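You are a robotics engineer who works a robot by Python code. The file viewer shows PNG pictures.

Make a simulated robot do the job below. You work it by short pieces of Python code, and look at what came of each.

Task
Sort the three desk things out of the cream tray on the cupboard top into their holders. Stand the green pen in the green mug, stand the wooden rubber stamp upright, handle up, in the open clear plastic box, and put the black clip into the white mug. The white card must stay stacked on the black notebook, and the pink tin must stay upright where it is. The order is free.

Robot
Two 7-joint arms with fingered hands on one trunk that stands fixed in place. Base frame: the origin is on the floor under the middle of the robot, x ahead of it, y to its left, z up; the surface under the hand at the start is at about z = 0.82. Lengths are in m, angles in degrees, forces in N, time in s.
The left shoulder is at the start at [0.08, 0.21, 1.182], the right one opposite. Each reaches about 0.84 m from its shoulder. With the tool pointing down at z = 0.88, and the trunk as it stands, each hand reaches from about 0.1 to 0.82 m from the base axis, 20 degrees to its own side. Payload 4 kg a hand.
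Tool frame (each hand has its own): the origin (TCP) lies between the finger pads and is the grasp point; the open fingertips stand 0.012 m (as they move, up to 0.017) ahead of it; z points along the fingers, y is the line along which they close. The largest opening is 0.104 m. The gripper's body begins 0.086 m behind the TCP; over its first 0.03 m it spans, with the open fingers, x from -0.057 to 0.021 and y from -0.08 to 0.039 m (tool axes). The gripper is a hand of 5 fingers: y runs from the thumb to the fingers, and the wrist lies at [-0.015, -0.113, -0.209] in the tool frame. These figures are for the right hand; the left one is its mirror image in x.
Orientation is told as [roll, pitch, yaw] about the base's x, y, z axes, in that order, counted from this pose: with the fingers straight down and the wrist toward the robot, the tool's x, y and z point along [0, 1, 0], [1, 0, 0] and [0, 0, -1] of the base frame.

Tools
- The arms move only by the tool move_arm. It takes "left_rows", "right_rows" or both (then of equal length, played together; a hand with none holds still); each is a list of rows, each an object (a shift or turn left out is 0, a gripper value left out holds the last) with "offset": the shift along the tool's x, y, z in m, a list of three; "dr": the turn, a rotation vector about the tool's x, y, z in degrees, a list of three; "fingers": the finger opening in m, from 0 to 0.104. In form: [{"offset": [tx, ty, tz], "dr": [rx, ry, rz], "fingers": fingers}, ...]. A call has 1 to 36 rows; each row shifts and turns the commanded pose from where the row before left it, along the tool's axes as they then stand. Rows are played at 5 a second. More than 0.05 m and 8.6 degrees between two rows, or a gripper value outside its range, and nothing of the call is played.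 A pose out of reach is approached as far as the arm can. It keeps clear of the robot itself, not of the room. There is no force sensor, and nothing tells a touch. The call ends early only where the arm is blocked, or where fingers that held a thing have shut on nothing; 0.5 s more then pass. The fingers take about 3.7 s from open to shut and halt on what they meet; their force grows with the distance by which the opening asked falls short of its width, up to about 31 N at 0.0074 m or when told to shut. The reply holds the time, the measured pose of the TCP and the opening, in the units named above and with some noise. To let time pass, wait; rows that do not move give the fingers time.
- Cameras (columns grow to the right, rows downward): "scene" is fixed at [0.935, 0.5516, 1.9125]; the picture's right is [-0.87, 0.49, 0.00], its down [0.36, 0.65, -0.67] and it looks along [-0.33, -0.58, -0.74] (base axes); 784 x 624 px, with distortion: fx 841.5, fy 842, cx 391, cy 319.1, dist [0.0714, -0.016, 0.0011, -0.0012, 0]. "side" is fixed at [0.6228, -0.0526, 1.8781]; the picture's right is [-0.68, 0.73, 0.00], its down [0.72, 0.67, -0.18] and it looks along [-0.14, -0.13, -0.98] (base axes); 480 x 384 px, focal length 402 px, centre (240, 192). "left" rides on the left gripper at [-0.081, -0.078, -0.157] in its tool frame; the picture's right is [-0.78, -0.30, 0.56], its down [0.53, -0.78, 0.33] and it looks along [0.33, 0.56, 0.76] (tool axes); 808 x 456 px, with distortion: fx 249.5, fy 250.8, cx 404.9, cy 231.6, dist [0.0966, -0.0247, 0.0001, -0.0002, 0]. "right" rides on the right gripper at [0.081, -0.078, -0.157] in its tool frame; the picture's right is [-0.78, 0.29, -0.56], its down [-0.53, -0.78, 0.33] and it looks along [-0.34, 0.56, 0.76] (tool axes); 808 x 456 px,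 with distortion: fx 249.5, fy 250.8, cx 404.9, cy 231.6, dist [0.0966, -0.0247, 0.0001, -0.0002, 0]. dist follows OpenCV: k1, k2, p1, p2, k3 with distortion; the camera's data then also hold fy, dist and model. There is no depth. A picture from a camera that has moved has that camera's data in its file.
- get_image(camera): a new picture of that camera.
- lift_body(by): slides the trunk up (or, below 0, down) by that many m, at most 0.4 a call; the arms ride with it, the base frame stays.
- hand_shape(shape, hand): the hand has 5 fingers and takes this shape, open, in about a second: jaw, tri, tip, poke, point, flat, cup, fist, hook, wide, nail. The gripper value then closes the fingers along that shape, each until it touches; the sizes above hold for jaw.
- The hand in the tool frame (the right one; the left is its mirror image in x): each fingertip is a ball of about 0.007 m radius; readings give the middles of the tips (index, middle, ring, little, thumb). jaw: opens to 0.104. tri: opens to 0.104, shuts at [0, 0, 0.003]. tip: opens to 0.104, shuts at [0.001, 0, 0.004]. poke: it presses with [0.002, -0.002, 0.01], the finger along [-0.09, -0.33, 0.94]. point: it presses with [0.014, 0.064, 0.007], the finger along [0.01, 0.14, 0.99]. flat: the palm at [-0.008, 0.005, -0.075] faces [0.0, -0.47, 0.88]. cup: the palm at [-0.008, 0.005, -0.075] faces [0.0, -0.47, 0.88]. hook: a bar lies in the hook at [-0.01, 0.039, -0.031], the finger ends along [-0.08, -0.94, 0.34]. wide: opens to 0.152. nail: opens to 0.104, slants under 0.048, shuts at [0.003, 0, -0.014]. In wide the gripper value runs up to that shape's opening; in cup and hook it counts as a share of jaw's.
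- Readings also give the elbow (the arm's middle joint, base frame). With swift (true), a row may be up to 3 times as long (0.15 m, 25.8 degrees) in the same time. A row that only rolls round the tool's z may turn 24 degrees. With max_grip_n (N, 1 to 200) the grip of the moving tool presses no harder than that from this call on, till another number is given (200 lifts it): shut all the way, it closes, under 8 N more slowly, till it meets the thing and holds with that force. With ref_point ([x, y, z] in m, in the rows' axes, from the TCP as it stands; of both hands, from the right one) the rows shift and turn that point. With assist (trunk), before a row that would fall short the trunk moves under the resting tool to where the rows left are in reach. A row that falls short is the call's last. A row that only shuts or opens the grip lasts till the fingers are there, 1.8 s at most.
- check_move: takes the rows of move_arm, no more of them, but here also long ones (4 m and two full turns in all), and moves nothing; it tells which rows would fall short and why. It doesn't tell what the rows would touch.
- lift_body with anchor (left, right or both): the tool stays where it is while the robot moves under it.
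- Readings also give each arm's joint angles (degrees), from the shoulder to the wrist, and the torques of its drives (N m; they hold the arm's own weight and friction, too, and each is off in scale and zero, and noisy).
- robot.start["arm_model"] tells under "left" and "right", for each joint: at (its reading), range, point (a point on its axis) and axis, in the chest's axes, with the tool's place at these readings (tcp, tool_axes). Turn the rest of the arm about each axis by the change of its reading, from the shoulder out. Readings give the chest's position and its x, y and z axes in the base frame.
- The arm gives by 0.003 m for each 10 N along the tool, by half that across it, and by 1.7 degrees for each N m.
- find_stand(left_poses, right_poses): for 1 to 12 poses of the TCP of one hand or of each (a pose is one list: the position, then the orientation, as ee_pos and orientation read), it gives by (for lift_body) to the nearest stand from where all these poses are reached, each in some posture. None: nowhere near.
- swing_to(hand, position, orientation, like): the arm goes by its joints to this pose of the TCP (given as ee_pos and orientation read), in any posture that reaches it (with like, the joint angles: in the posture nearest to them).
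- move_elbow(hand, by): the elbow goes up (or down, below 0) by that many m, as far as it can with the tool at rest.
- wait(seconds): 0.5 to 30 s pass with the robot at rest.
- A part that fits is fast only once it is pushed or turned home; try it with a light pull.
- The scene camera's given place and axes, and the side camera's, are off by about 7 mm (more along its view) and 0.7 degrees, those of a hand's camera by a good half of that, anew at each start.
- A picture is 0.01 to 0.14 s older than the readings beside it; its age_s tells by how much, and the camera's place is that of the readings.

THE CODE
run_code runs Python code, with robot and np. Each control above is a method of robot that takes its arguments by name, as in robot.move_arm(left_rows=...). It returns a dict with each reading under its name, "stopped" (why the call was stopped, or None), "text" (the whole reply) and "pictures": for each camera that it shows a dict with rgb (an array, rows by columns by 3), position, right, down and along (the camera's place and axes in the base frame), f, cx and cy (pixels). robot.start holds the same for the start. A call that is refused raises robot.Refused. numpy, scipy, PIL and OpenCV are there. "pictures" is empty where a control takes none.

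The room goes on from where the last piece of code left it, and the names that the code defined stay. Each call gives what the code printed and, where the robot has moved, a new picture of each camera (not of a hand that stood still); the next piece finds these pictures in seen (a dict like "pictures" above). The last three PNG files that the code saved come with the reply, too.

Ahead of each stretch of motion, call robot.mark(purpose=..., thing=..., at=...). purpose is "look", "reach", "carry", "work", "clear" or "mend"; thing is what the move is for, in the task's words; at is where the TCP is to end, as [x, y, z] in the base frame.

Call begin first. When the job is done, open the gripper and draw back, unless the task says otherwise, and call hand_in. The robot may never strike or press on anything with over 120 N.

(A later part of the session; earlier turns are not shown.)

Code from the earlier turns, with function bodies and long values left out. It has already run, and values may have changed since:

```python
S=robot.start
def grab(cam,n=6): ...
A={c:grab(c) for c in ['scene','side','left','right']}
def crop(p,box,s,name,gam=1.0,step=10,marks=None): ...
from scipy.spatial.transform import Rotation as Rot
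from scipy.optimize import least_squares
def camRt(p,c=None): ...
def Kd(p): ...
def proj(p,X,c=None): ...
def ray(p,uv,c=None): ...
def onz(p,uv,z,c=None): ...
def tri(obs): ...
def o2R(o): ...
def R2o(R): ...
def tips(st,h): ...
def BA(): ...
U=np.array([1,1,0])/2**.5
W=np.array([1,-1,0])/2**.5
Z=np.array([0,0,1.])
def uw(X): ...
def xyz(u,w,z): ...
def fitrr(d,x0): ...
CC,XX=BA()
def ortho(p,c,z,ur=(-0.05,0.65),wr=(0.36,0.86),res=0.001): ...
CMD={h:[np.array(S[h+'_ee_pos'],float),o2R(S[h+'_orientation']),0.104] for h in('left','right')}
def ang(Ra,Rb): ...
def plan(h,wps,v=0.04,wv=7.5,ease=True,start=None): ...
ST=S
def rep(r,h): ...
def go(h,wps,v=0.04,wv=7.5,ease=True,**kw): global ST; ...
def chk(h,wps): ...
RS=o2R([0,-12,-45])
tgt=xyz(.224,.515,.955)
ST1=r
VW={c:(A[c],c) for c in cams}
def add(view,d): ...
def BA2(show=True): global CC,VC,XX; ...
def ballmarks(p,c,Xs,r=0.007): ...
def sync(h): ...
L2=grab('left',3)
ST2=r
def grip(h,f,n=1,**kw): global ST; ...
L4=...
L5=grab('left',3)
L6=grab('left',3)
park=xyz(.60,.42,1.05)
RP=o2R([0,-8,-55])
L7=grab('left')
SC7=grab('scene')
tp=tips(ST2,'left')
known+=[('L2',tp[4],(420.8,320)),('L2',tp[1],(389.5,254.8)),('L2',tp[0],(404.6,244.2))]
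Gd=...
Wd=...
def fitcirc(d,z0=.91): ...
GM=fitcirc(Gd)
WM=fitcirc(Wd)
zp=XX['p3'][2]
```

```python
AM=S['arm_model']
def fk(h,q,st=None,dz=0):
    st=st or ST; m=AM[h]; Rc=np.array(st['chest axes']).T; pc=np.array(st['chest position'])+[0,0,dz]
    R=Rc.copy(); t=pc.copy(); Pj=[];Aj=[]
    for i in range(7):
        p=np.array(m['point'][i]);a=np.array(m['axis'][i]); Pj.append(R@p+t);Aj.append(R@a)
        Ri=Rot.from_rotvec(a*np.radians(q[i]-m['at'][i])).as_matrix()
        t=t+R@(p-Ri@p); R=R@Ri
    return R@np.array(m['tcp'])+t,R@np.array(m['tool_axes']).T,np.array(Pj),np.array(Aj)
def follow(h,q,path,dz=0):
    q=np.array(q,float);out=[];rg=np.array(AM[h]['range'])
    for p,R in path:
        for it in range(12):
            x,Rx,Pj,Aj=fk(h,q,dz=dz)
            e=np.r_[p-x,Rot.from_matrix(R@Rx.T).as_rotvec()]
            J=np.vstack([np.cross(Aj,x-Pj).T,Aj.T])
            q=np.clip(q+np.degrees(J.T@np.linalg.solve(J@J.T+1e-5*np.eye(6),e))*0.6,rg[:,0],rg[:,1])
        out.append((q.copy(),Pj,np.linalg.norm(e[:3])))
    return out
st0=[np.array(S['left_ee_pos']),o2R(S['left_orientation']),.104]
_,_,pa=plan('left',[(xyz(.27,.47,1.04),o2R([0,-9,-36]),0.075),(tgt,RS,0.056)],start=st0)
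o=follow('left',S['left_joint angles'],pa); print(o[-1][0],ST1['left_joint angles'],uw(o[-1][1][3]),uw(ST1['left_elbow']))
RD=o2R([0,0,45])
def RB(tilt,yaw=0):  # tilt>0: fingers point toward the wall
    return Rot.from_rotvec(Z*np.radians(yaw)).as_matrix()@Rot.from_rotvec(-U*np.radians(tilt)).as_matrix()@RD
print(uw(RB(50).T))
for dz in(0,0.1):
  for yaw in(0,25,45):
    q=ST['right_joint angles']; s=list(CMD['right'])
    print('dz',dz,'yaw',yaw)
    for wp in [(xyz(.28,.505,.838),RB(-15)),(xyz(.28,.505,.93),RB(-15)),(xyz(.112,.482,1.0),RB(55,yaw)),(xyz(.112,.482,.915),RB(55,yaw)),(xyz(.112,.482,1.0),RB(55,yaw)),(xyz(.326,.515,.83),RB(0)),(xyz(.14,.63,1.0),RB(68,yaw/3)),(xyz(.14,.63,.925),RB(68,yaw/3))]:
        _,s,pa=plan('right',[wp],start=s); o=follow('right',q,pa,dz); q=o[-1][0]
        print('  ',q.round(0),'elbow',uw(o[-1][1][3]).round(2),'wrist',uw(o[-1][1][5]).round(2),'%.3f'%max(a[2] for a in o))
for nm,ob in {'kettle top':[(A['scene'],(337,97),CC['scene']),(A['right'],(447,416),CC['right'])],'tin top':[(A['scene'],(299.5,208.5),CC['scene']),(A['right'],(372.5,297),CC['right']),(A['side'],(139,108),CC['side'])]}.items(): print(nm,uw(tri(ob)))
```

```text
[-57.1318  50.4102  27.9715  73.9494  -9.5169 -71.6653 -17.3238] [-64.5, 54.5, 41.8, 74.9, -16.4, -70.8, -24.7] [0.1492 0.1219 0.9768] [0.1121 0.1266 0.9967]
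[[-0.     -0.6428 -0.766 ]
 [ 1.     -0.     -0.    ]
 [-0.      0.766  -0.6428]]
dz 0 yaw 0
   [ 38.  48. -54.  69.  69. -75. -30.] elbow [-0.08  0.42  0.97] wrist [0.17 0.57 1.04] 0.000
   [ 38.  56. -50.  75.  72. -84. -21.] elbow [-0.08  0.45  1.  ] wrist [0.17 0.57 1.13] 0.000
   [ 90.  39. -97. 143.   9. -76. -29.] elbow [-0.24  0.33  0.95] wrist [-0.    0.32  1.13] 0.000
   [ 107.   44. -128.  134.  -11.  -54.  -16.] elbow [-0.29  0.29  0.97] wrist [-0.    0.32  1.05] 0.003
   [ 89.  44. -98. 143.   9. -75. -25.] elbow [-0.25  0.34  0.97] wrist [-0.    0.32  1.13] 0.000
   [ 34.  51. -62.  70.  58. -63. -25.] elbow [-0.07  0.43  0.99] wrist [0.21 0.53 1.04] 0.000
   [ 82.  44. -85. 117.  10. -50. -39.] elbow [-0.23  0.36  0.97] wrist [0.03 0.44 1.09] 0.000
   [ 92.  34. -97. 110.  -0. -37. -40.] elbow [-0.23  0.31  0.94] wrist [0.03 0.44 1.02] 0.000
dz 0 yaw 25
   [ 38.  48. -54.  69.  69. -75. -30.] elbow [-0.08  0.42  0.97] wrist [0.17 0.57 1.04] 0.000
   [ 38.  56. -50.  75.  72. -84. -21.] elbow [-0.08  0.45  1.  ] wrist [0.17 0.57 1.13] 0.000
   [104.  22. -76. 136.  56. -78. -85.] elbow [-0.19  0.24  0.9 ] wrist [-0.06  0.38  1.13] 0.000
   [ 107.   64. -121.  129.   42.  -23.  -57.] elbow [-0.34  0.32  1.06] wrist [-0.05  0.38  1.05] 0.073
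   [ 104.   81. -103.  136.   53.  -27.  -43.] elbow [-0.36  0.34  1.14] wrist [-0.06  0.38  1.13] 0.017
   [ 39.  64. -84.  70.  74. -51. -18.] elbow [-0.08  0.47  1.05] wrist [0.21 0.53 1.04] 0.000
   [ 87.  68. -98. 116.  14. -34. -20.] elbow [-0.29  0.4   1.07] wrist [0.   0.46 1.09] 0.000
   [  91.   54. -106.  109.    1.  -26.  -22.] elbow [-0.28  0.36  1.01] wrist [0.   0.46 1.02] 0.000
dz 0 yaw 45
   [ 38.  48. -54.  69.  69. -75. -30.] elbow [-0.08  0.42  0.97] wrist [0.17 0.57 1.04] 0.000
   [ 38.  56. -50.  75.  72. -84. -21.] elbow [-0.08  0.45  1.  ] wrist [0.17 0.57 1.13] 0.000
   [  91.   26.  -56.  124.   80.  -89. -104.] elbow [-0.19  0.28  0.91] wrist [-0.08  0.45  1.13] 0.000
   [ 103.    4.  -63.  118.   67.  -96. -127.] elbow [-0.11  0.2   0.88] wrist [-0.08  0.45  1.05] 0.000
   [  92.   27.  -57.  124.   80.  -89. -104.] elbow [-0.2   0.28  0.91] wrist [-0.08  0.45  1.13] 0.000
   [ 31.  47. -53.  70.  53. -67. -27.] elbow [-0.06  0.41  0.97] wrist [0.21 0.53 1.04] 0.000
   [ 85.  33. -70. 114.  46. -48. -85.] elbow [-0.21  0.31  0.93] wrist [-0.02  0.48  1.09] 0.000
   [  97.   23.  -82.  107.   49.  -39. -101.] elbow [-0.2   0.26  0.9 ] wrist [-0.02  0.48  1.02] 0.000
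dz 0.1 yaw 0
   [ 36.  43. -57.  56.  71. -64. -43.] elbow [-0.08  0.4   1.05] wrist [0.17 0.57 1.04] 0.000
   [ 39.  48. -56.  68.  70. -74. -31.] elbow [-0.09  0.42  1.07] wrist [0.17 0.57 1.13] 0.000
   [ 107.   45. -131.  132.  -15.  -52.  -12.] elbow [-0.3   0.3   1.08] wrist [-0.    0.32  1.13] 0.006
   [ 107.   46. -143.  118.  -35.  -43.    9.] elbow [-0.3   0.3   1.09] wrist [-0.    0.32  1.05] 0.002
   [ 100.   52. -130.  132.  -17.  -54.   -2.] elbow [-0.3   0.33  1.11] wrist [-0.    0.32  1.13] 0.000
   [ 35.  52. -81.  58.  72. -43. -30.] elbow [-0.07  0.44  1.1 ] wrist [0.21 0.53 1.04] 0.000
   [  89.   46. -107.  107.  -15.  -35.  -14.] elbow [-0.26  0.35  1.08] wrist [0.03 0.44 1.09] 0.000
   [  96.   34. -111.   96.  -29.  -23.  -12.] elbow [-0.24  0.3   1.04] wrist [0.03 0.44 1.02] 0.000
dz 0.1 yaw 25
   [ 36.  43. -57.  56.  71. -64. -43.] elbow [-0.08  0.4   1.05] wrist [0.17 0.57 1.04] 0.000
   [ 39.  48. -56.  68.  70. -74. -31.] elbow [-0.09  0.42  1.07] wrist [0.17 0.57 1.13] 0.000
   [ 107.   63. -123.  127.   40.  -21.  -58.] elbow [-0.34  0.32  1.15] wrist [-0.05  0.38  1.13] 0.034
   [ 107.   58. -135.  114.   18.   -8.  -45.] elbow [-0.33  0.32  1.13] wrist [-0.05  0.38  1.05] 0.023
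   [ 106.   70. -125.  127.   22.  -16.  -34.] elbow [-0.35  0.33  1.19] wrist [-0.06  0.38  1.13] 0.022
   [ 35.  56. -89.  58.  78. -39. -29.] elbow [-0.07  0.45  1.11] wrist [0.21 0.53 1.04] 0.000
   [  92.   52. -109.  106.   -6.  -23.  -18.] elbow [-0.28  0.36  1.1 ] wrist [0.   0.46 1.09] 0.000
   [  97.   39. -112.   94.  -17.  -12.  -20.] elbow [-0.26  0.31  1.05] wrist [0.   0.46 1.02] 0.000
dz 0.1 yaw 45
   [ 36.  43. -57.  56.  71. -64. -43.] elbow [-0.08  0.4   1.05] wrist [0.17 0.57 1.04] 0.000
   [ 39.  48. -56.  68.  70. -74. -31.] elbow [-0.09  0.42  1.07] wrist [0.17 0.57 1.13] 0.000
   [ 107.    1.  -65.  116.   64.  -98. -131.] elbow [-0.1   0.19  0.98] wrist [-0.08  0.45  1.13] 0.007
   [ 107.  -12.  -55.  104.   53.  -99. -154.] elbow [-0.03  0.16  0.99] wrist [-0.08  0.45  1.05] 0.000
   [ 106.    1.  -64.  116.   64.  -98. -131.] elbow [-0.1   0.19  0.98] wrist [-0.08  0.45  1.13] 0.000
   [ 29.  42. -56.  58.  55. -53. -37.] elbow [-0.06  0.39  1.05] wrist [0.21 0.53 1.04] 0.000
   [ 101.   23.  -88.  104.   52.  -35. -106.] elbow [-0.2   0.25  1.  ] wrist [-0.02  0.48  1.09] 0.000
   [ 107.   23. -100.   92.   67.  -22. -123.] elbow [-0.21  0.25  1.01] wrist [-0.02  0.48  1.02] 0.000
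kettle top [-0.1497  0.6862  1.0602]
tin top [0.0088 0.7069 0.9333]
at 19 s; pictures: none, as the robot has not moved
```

```python
def trial(wps,dz=0,real=True):
    q=ST['right_joint angles']; s=list(CMD['right'])
    for wp in wps:
        a=ang(s[1],wp[1]); _,s,pa=plan('right',[wp],start=s); o=follow('right',q,pa,dz); q=o[-1][0]
        print('  ',q.round(0),'elbow',uw(o[-1][1][3]).round(2),'wrist',uw(o[-1][1][5]).round(2),'%.3f'%max(a[2] for a in o),'rot %.0f'%a)
    if real: print(chk('right',wps)['text'].split('\n')[0])
for yaw in(-20,-40,-60):
    print('A',yaw)
    trial([(xyz(.28,.487,.838),RB(25)),(xyz(.28,.487,.93),RB(25)),(xyz(.112,.482,1.0),RB(-45,yaw)),(xyz(.112,.482,.92),RB(-45,yaw))])
for yaw in(0,15,50,70):
    print('B',yaw)
    trial([(xyz(.28,.505,.838),RB(-18)),(xyz(.28,.505,.93),RB(-18)),(xyz(.112,.482,1.0),RB(48,yaw)),(xyz(.112,.482,.92),RB(48,yaw))])
```

```text
A -20
   [ 49.  43. -82.  98.  24. -62. -10.] elbow [-0.12  0.4   0.96] wrist [0.17 0.41 1.03] 0.000 rot 51
   [ 43.  53. -72. 105.  34. -75.  -7.] elbow [-0.1   0.44  1.  ] wrist [0.17 0.41 1.13] 0.000 rot 0
   [  69.   46.  -45.   91.   93. -101.    0.] elbow [-0.19  0.39  0.96] wrist [-0.05  0.59  1.14] 0.000 rot 72
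   [ 72.  37. -49.  87.  86. -98. -12.] elbow [-0.18  0.35  0.94] wrist [-0.05  0.59  1.06] 0.000 rot 0
every row is in reach
A -40
   [ 49.  43. -82.  98.  24. -62. -10.] elbow [-0.12  0.4   0.96] wrist [0.17 0.41 1.03] 0.000 rot 51
   [ 43.  53. -72. 105.  34. -75.  -7.] elbow [-0.1   0.44  1.  ] wrist [0.17 0.41 1.13] 0.000 rot 0
   [ 76.  37. -44. 106.  81. -95.  15.] elbow [-0.19  0.34  0.93] wrist [-0.08  0.53  1.14] 0.000 rot 79
   [ 81.  25. -49. 102.  73. -93.   0.] elbow [-0.17  0.29  0.9 ] wrist [-0.08  0.53  1.06] 0.000 rot 0
every row is in reach
A -60
   [ 49.  43. -82.  98.  24. -62. -10.] elbow [-0.12  0.4   0.96] wrist [0.17 0.41 1.03] 0.000 rot 51
   [ 43.  53. -72. 105.  34. -75.  -7.] elbow [-0.1   0.44  1.  ] wrist [0.17 0.41 1.13] 0.000 rot 0
   [ 81.  26. -44. 121.  64. -92.  29.] elbow [-0.17  0.29  0.91] wrist [-0.08  0.46  1.14] 0.000 rot 90
   [ 87.   9. -48. 116.  56. -89.   9.] elbow [-0.13  0.22  0.88] wrist [-0.08  0.46  1.06] 0.000 rot 0
every row is in reach
B 0
   [ 37.  48. -52.  66.  71. -77. -31.] elbow [-0.08  0.42  0.97] wrist [0.17 0.58 1.03] 0.000 rot 48
   [ 37.  57. -49.  72.  74. -85. -22.] elbow [-0.07  0.45  1.01] wrist [0.17 0.58 1.12] 0.000 rot 0
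   [ 83.  40. -83. 141.  21. -82. -30.] elbow [-0.22  0.34  0.95] wrist [-0.    0.34  1.15] 0.000 rot 66
   [ 107.   38. -118.  135.    6.  -60.  -29.] elbow [-0.27  0.28  0.95] wrist [-0.    0.34  1.07] 0.003 rot 0
every row is in reach
B 15
   [ 37.  48. -52.  66.  71. -77. -31.] elbow [-0.08  0.42  0.97] wrist [0.17 0.58 1.03] 0.000 rot 48
   [ 37.  57. -49.  72.  74. -85. -22.] elbow [-0.07  0.45  1.01] wrist [0.17 0.58 1.12] 0.000 rot 0
   [ 91.  31. -74. 138.  45. -80. -60.] elbow [-0.21  0.29  0.92] wrist [-0.04  0.37  1.15] 0.000 rot 67
   [ 107.   50. -113.  132.   34.  -45.  -48.] elbow [-0.31  0.3   0.99] wrist [-0.03  0.37  1.07] 0.037 rot 0
every row is in reach
B 50
   [ 37.  48. -52.  66.  71. -77. -31.] elbow [-0.08  0.42  0.97] wrist [0.17 0.58 1.03] 0.000 rot 48
   [ 37.  57. -49.  72.  74. -85. -22.] elbow [-0.07  0.45  1.01] wrist [0.17 0.58 1.12] 0.000 rot 0
   [ 82.  34. -50. 119.  84. -95. -99.] elbow [-0.2   0.32  0.93] wrist [-0.07  0.48  1.15] 0.000 rot 81
   [  90.   18.  -57.  114.   73.  -96. -116.] elbow [-0.16  0.25  0.89] wrist [-0.07  0.48  1.07] 0.000 rot 0
every row is in reach
B 70
   [ 37.  48. -52.  66.  71. -77. -31.] elbow [-0.08  0.42  0.97] wrist [0.17 0.58 1.03] 0.000 rot 48
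   [ 37.  57. -49.  72.  74. -85. -22.] elbow [-0.07  0.45  1.01] wrist [0.17 0.58 1.12] 0.000 rot 0
   [  73.   41.  -44.  104.   96. -105. -113.] elbow [-0.19  0.36  0.94] wrist [-0.06  0.54  1.15] 0.000 rot 93
   [  78.   29.  -49.  101.   86. -105. -127.] elbow [-0.18  0.31  0.91] wrist [-0.06  0.54  1.07] 0.000 rot 0
every row is in reach
at 19 s; pictures: scene, side
```

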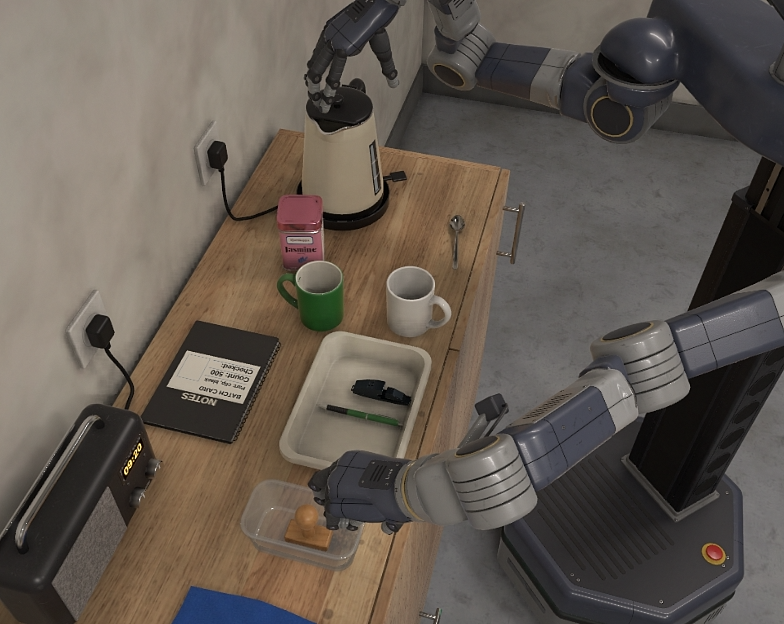

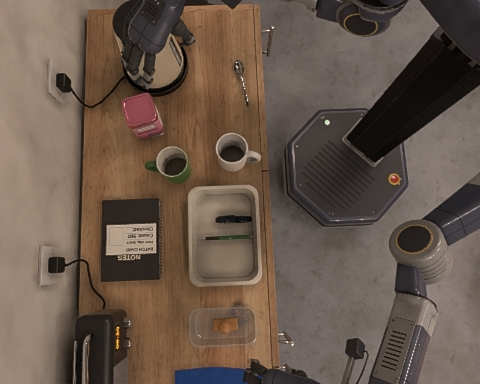

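```python
for yaw in(-12,-25):
    trial([(xyz(.28,.505,.838),RB(-18)),(xyz(.28,.505,.93),RB(-18)),(xyz(.112,.482,1.0),RB(52,yaw)),(xyz(.112,.482,.92),RB(52,yaw))])
RC=RB(-18)
robot.mark(purpose='reach',thing='black clip',at=xyz(.2795,.504,.8395).tolist())
r=robot.hand_shape(shape='tri',hand='right')
r=go('right',[(xyz(.235,.525,1.03),Rot.from_rotvec(Z*np.radians(-9)).as_matrix()@RB(-14),0.05),(xyz(.2795,.510,.895),RC,0.034)])
R1=grab('right'); SR1=r; LL=grab('left',3); SS=grab('scene',3)
K=np.array([XX[k] for k in XX if k[0] in 'kp' and k not in('knob',)])
crop(R1,(290,190,480,400),6,'a.png',0.7,marks=np.vstack([ballmarks(R1,CC['right'],tips(ST,'right')[[0,1,4]]),proj(R1,K,CC['right'])]))
crop(SS,(280,240,460,440),6,'b.png',0.7,marks=ballmarks(SS,CC['scene'],tips(ST,'right')[[0,1,4]]))
```

```text
[ 37.  48. -52.  66.  71. -77. -31.] elbow [-0.08  0.42  0.97] wrist [0.17 0.58 1.03] 0.000 rot 48
   [ 37.  57. -49.  72.  74. -85. -22.] elbow [-0.07  0.45  1.01] wrist [0.17 0.58 1.12] 0.000 rot 0
   [ 70.  49. -92. 140.   2. -94.  -6.] elbow [-0.21  0.4   0.99] wrist [0.03 0.31 1.14] 0.000 rot 71
   [  85.   47. -119.  133.  -15.  -77.    4.] elbow [-0.25  0.37  0.98] wrist [0.03 0.31 1.06] 0.000 rot 0
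every row is in reach
   [ 37.  48. -52.  66.  71. -77. -31.] elbow [-0.08  0.42  0.97] wrist [0.17 0.58 1.03] 0.000 rot 48
   [ 37.  57. -49.  72.  74. -85. -22.] elbow [-0.07  0.45  1.01] wrist [0.17 0.58 1.12] 0.000 rot 0
   [  53.   59.  -91.  135.    1. -111.   13.] elbow [-0.15  0.46  1.03] wrist [0.07 0.29 1.14] 0.000 rot 74
   [  63.   54. -113.  129.  -13. -100.   23.] elbow [-0.19  0.44  1.01] wrist [0.07 0.29 1.06] 0.000 rot 0
every row is in reach
t 23.9 stopped None
right uwz [0.2818 0.5092 0.8957] err [ 0.0023 -0.0008  0.0007] ori [18.0, 0.0, 44.9] aerr 0.10 open 0.0326
 q [42.2, 59.1, -62.3, 70.5, 82.1, -75.6, -23.4] tq [0.49, 9.37, 7.09, 5.52, 0.67, 0.66, 0.03] elbow [-0.0983  0.4569  1.0195]
 tips [[0.0089, 0.0238, 0.0041], [-0.0093, 0.0241, 0.0046], [-0.0245, -0.0069, -0.0553], [-0.0353, -0.0082, -0.0618], [0.0003, -0.0245, 0.0025]]
at 24 s; pictures: scene, right, side, a.png, b.png
```

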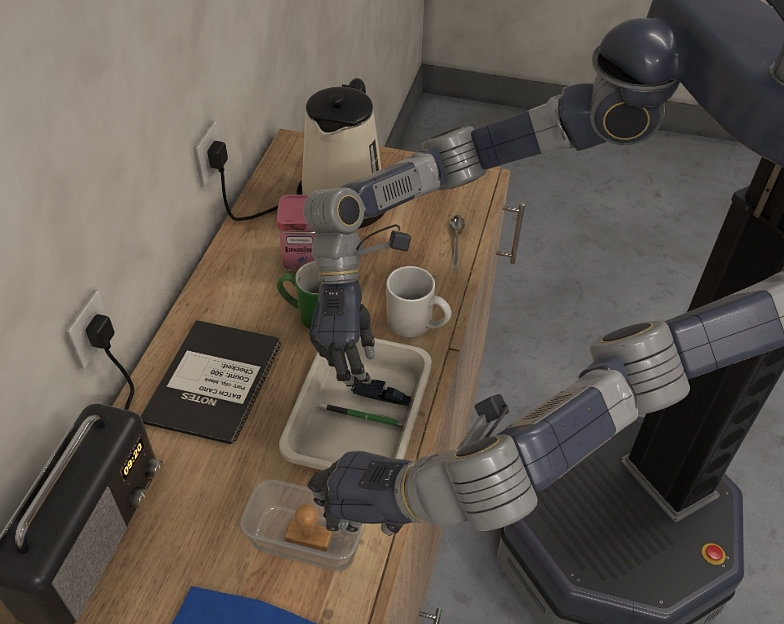

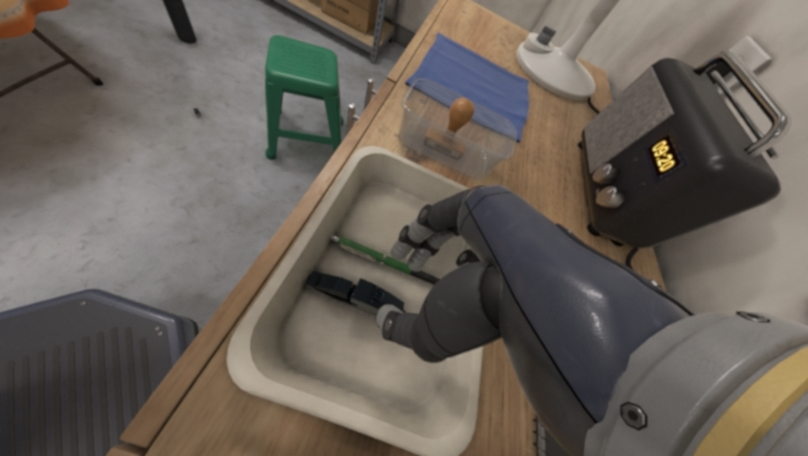

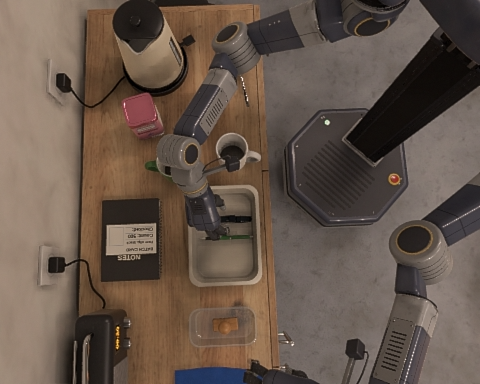

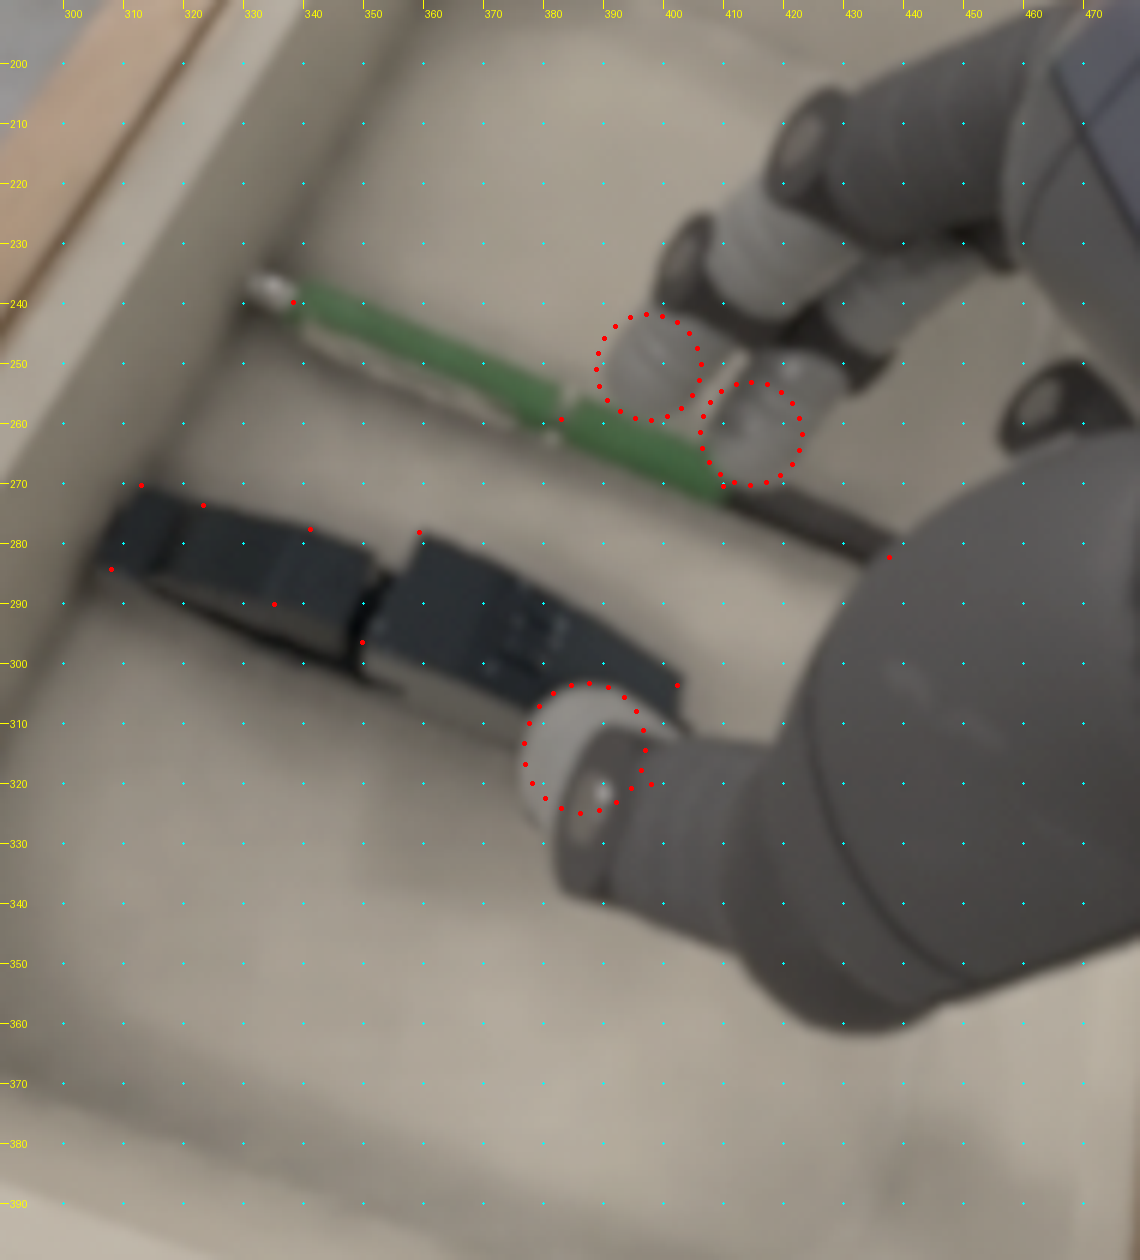

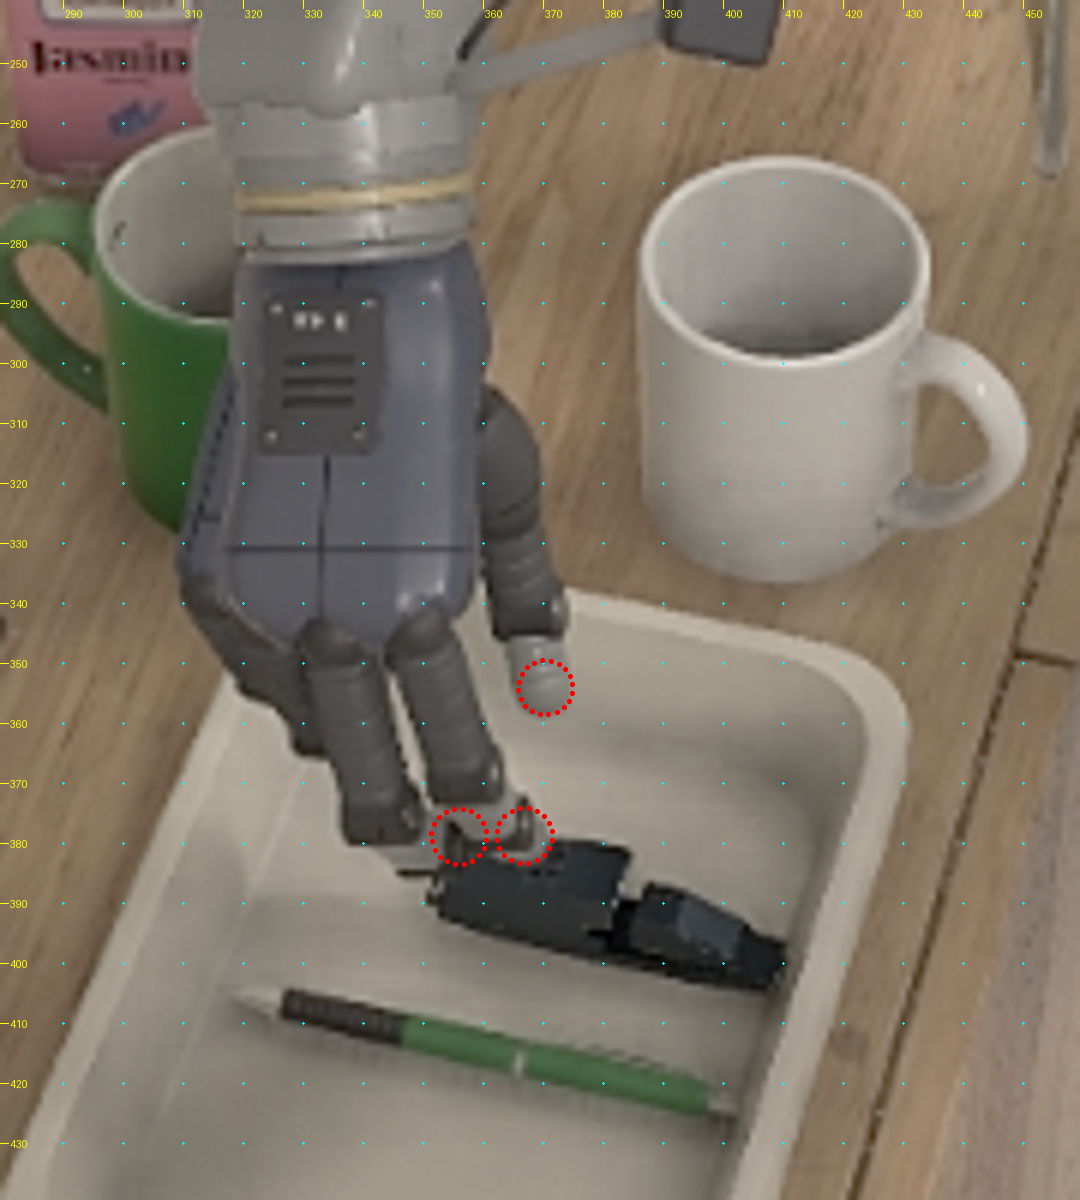

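```python
def intool(X,st,h='right'): return (X-np.array(st[h+'_ee_pos']))@o2R(st[h+'_orientation'])
for nm,a,b in [('iDIP',(403,232),(366.7,377)),('iPIP',(422.5,213.5),(361.5,369)),('thumbIP',(388,323),(372.5,342))]:
    X=tri([(R1,a,CC['right']),(SS,b,CC['scene'])]); print(nm,intool(X,ST),proj(R1,X,CC['right'])-a)
crop(LL,(570,0,808,200),6,'a.png',0.6,marks=ballmarks(LL,CC['left'],tips(ST,'right')[[0,1,4]]))
```

```text
iDIP [ 0.0161  0.032  -0.0099] [[0.3494 0.0903]]
iPIP [ 0.0177  0.0373 -0.0342] [[0.4776 0.1269]]
thumbIP [ 0.0064 -0.0342 -0.0147] [[-0.1178 -0.033 ]]
at 24 s; pictures: a.png
```

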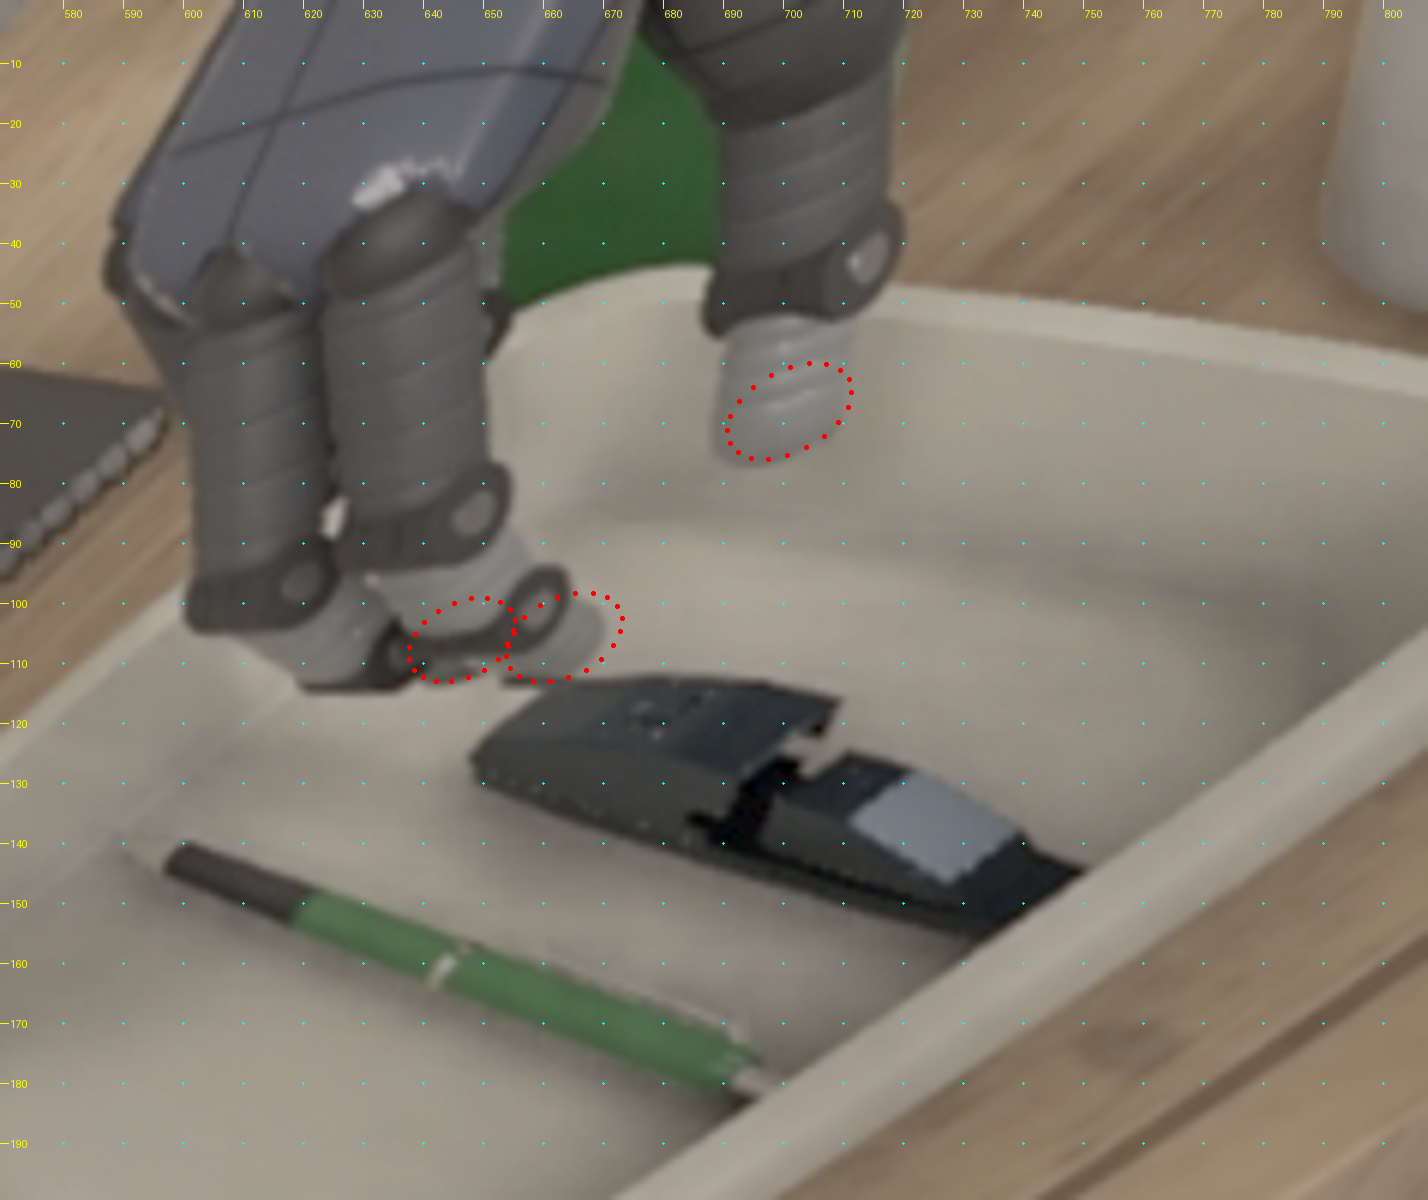

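```python
CMD['right'][0]=CMD['right'][0]+xyz(.0016,-.0005,.0005)
robot.mark(purpose='reach',thing='black clip',at=xyz(.2795,.504,.8385).tolist())
r=go('right',[(xyz(.2795,.504,.8385),RC,0.034)],v=0.018)
R2=grab('right',3); SR2=r
e=uw(np.array(r['right_ee_pos'])-CMD['right'][0])
if np.abs(e).max()<0.003:
    r=grip('right',0.0,max_grip_n=12)
R3=grab('right',3); SR3=r; LL=grab('left',3)
crop(R3,(290,190,480,400),5,'a.png',0.7,marks=np.vstack([ballmarks(R3,CC['right'],tips(ST,'right')[[0,1,4]]),proj(R3,K,CC['right'])]))
crop(LL,(570,0,808,200),5,'b.png',0.6)
```

```text
t 25.5 stopped None
right uwz [0.2796 0.5049 0.8396] err [0.0001 0.0009 0.0011] ori [18.0, 0.1, 44.9] aerr 0.14 open 0.0326
 q [42.6, 53.7, -65.0, 67.4, 80.1, -70.8, -28.7] tq [0.19, 8.71, 6.95, 5.72, 0.78, 0.71, -0.01] elbow [-0.0987  0.4426  0.9953]
 tips [[0.0089, 0.0238, 0.0041], [-0.0093, 0.0241, 0.0046], [-0.0245, -0.0069, -0.0553], [-0.0353, -0.0082, -0.0618], [0.0003, -0.0245, 0.0025]]
t 27.2 stopped None
right uwz [0.2796 0.5049 0.84  ] err [0.0001 0.0009 0.0015] ori [18.0, 0.0, 44.9] aerr 0.10 open 0.0135
 q [42.6, 53.7, -64.9, 67.4, 80.1, -70.8, -28.7] tq [0.14, 8.85, 6.68, 5.7, 0.78, 0.62, 0.0] elbow [-0.0987  0.4426  0.9953]
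 tips [[0.0074, 0.0134, 0.0043], [-0.0084, 0.0132, 0.0045], [-0.0252, -0.0071, -0.0608], [-0.0366, -0.0062, -0.0672], [-0.0008, -0.0153, 0.0029]]
at 27 s; pictures: scene, right, side, a.png, b.png
```

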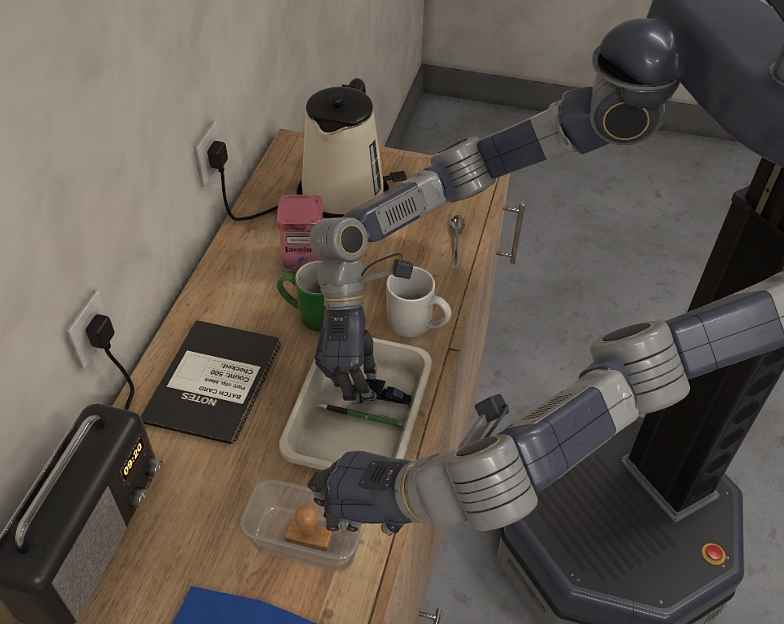

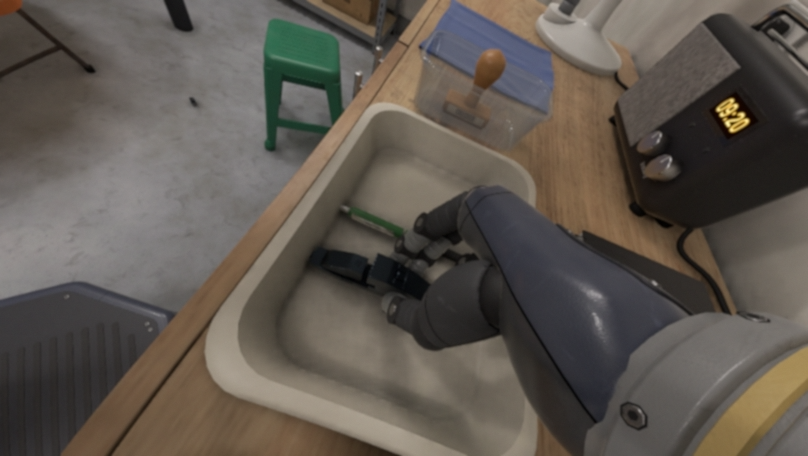

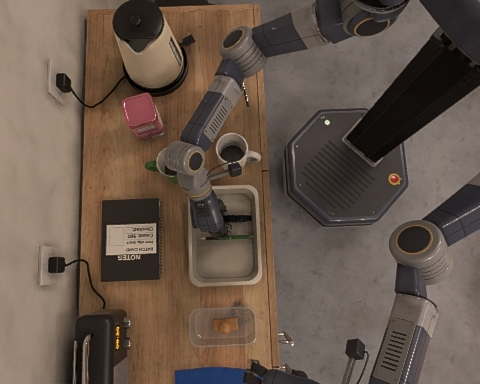

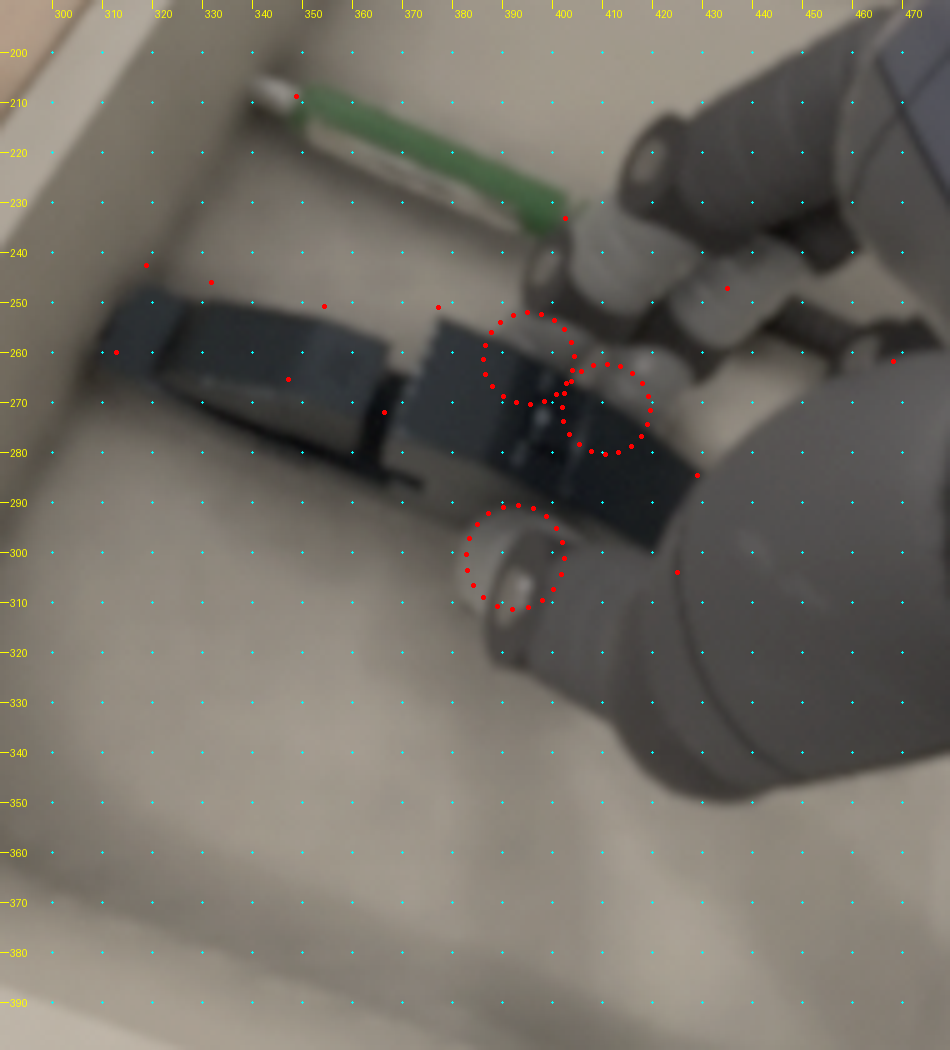

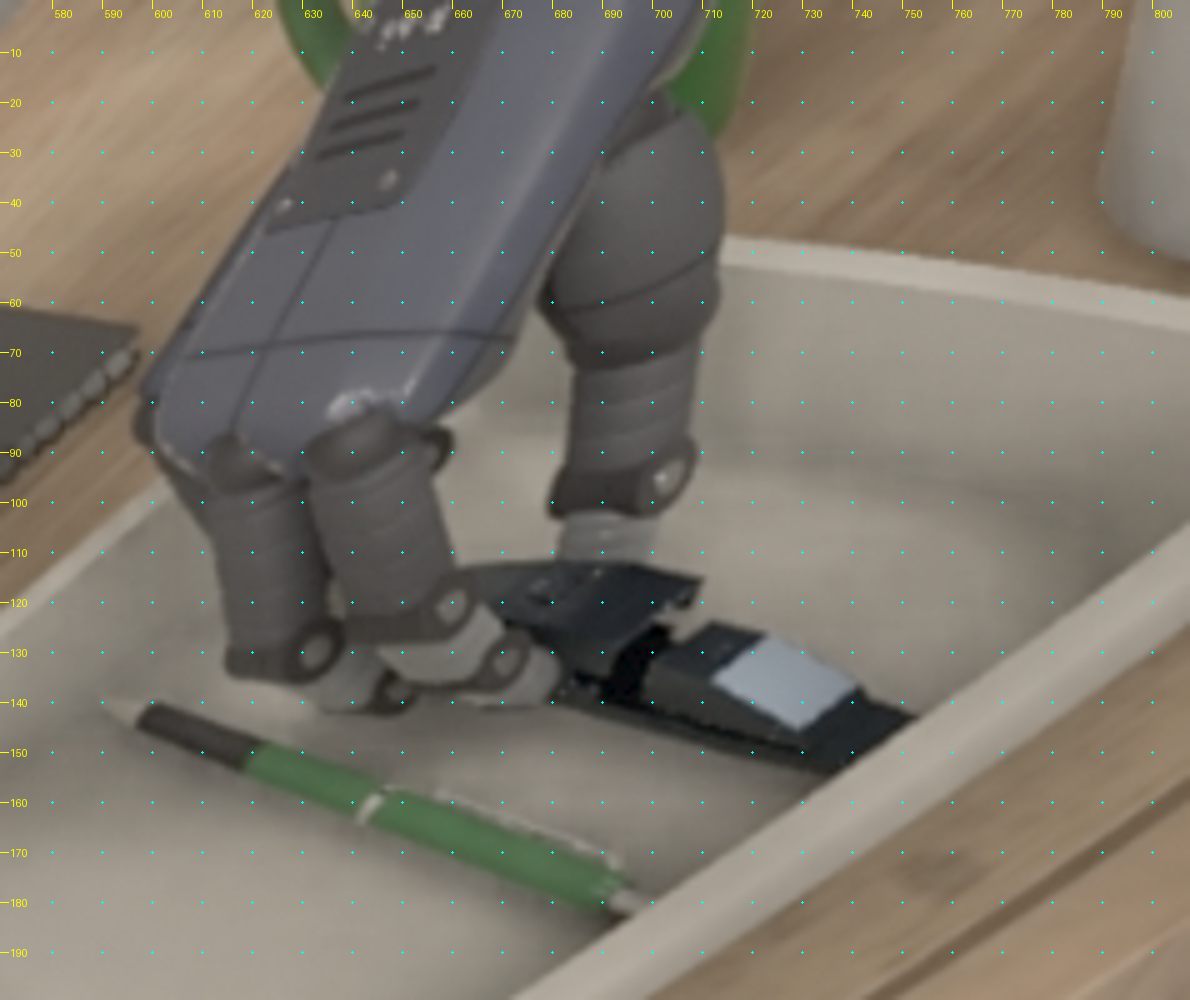

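```python
CL=intool(np.array([xyz(.2785,.437,.826),xyz(.2785,.531,.83),xyz(.2785,.48,.851)]),SR3)
RW=RB(52,-12)
def handsph(o):
    d=(o-0.0135)/2
    J=[[(0.008,0.013+d,0.004,.0075),(0.009,0.024+.85*d,-0.009,.009),(0.009,0.031+.65*d,-0.033,.011),(0.01,0.025,-0.075,.013)],
       [(-0.008,0.013+d,0.004,.0075),(-0.009,0.026+.85*d,-0.006,.009),(-0.011,0.036+.65*d,-0.03,.011)],
       [(0,-0.015-d,0.003,.008),(-0.002,-0.026-.85*d,-0.014,.011),(0,-0.035-.5*d,-0.045,.015),(0,-0.04,-0.08,.023)]]
    return np.vstack([np.linspace(c[i],c[i+1],8) for c in J for i in range(len(c)-1)])
def rimclear(p,R,M,sph):
    X=uw(p+sph[:,:3]@R.T); rr=np.linalg.norm(X[:,:2]-M[:2],axis=1)-M[3]
    return (np.hypot(rr,np.maximum(X[:,2]-(M[2]-.001),0))-sph[:,3]-.002).min()
for dw in(0,.005,.01):
    print(dw,[(z,round(rimclear(xyz(.112,.482+dw,z),RW,WM[0],handsph(.028)),4)) for z in(.915,.92,.925,.93)])
print(uw(CL@RW.T))
robot.mark(purpose='carry',thing='black clip',at=xyz(.112,.487,.924).tolist())
r=go('right',[(xyz(.278,.508,.89),RC),(xyz(.22,.505,.985),RB(12,-5)),(xyz(.113,.489,1.008),RW)],v=0.024,wv=6.5)
R4=grab('right',3); SR4=r; SS=grab('scene',3); SD=grab('side',3)
CW=np.array(r['right_ee_pos'])+CL@o2R(r['right_orientation']).T
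crop(R4,(200,150,480,400),4,'a.png',0.7,marks=proj(R4,CW,CC['right']))
crop(SS,(340,180,520,350),6,'b.png',0.7,marks=proj(SS,CW,CC['scene']))
```

```text
0 [(0.915, np.float64(-0.0074)), (0.92, np.float64(-0.0038)), (0.925, np.float64(0.0004)), (0.93, np.float64(0.005))]
0.005 [(0.915, np.float64(-0.0066)), (0.92, np.float64(-0.0034)), (0.925, np.float64(0.0007)), (0.93, np.float64(0.0052))]
0.01 [(0.915, np.float64(-0.0065)), (0.92, np.float64(-0.0035)), (0.925, np.float64(0.0006)), (0.93, np.float64(0.005))]
[[ 0.0009 -0.0101 -0.0686]
 [-0.0048  0.0177  0.0211]
 [ 0.0028 -0.0187 -0.0196]]
t 30.9 stopped None
right uwz [0.1133 0.4874 1.0098] err [ 0.0003 -0.0016  0.0018] ori [-52.1, -0.3, 32.7] aerr 0.44 open 0.012
 q [67.3, 68.3, -94.4, 140.6, 11.9, -92.8, 11.0] tq [0.03, 5.63, 6.07, 3.04, -0.85, 0.38, 0.01] elbow [-0.2167  0.4552  1.0716]
 tips [[0.008, 0.0132, 0.0033], [-0.0084, 0.0132, 0.0045], [-0.0249, -0.0052, -0.0649], [-0.0365, -0.0063, -0.0704], [-0.0009, -0.0149, 0.0031]]
at 31 s; pictures: scene, right, side, a.png, b.png
```

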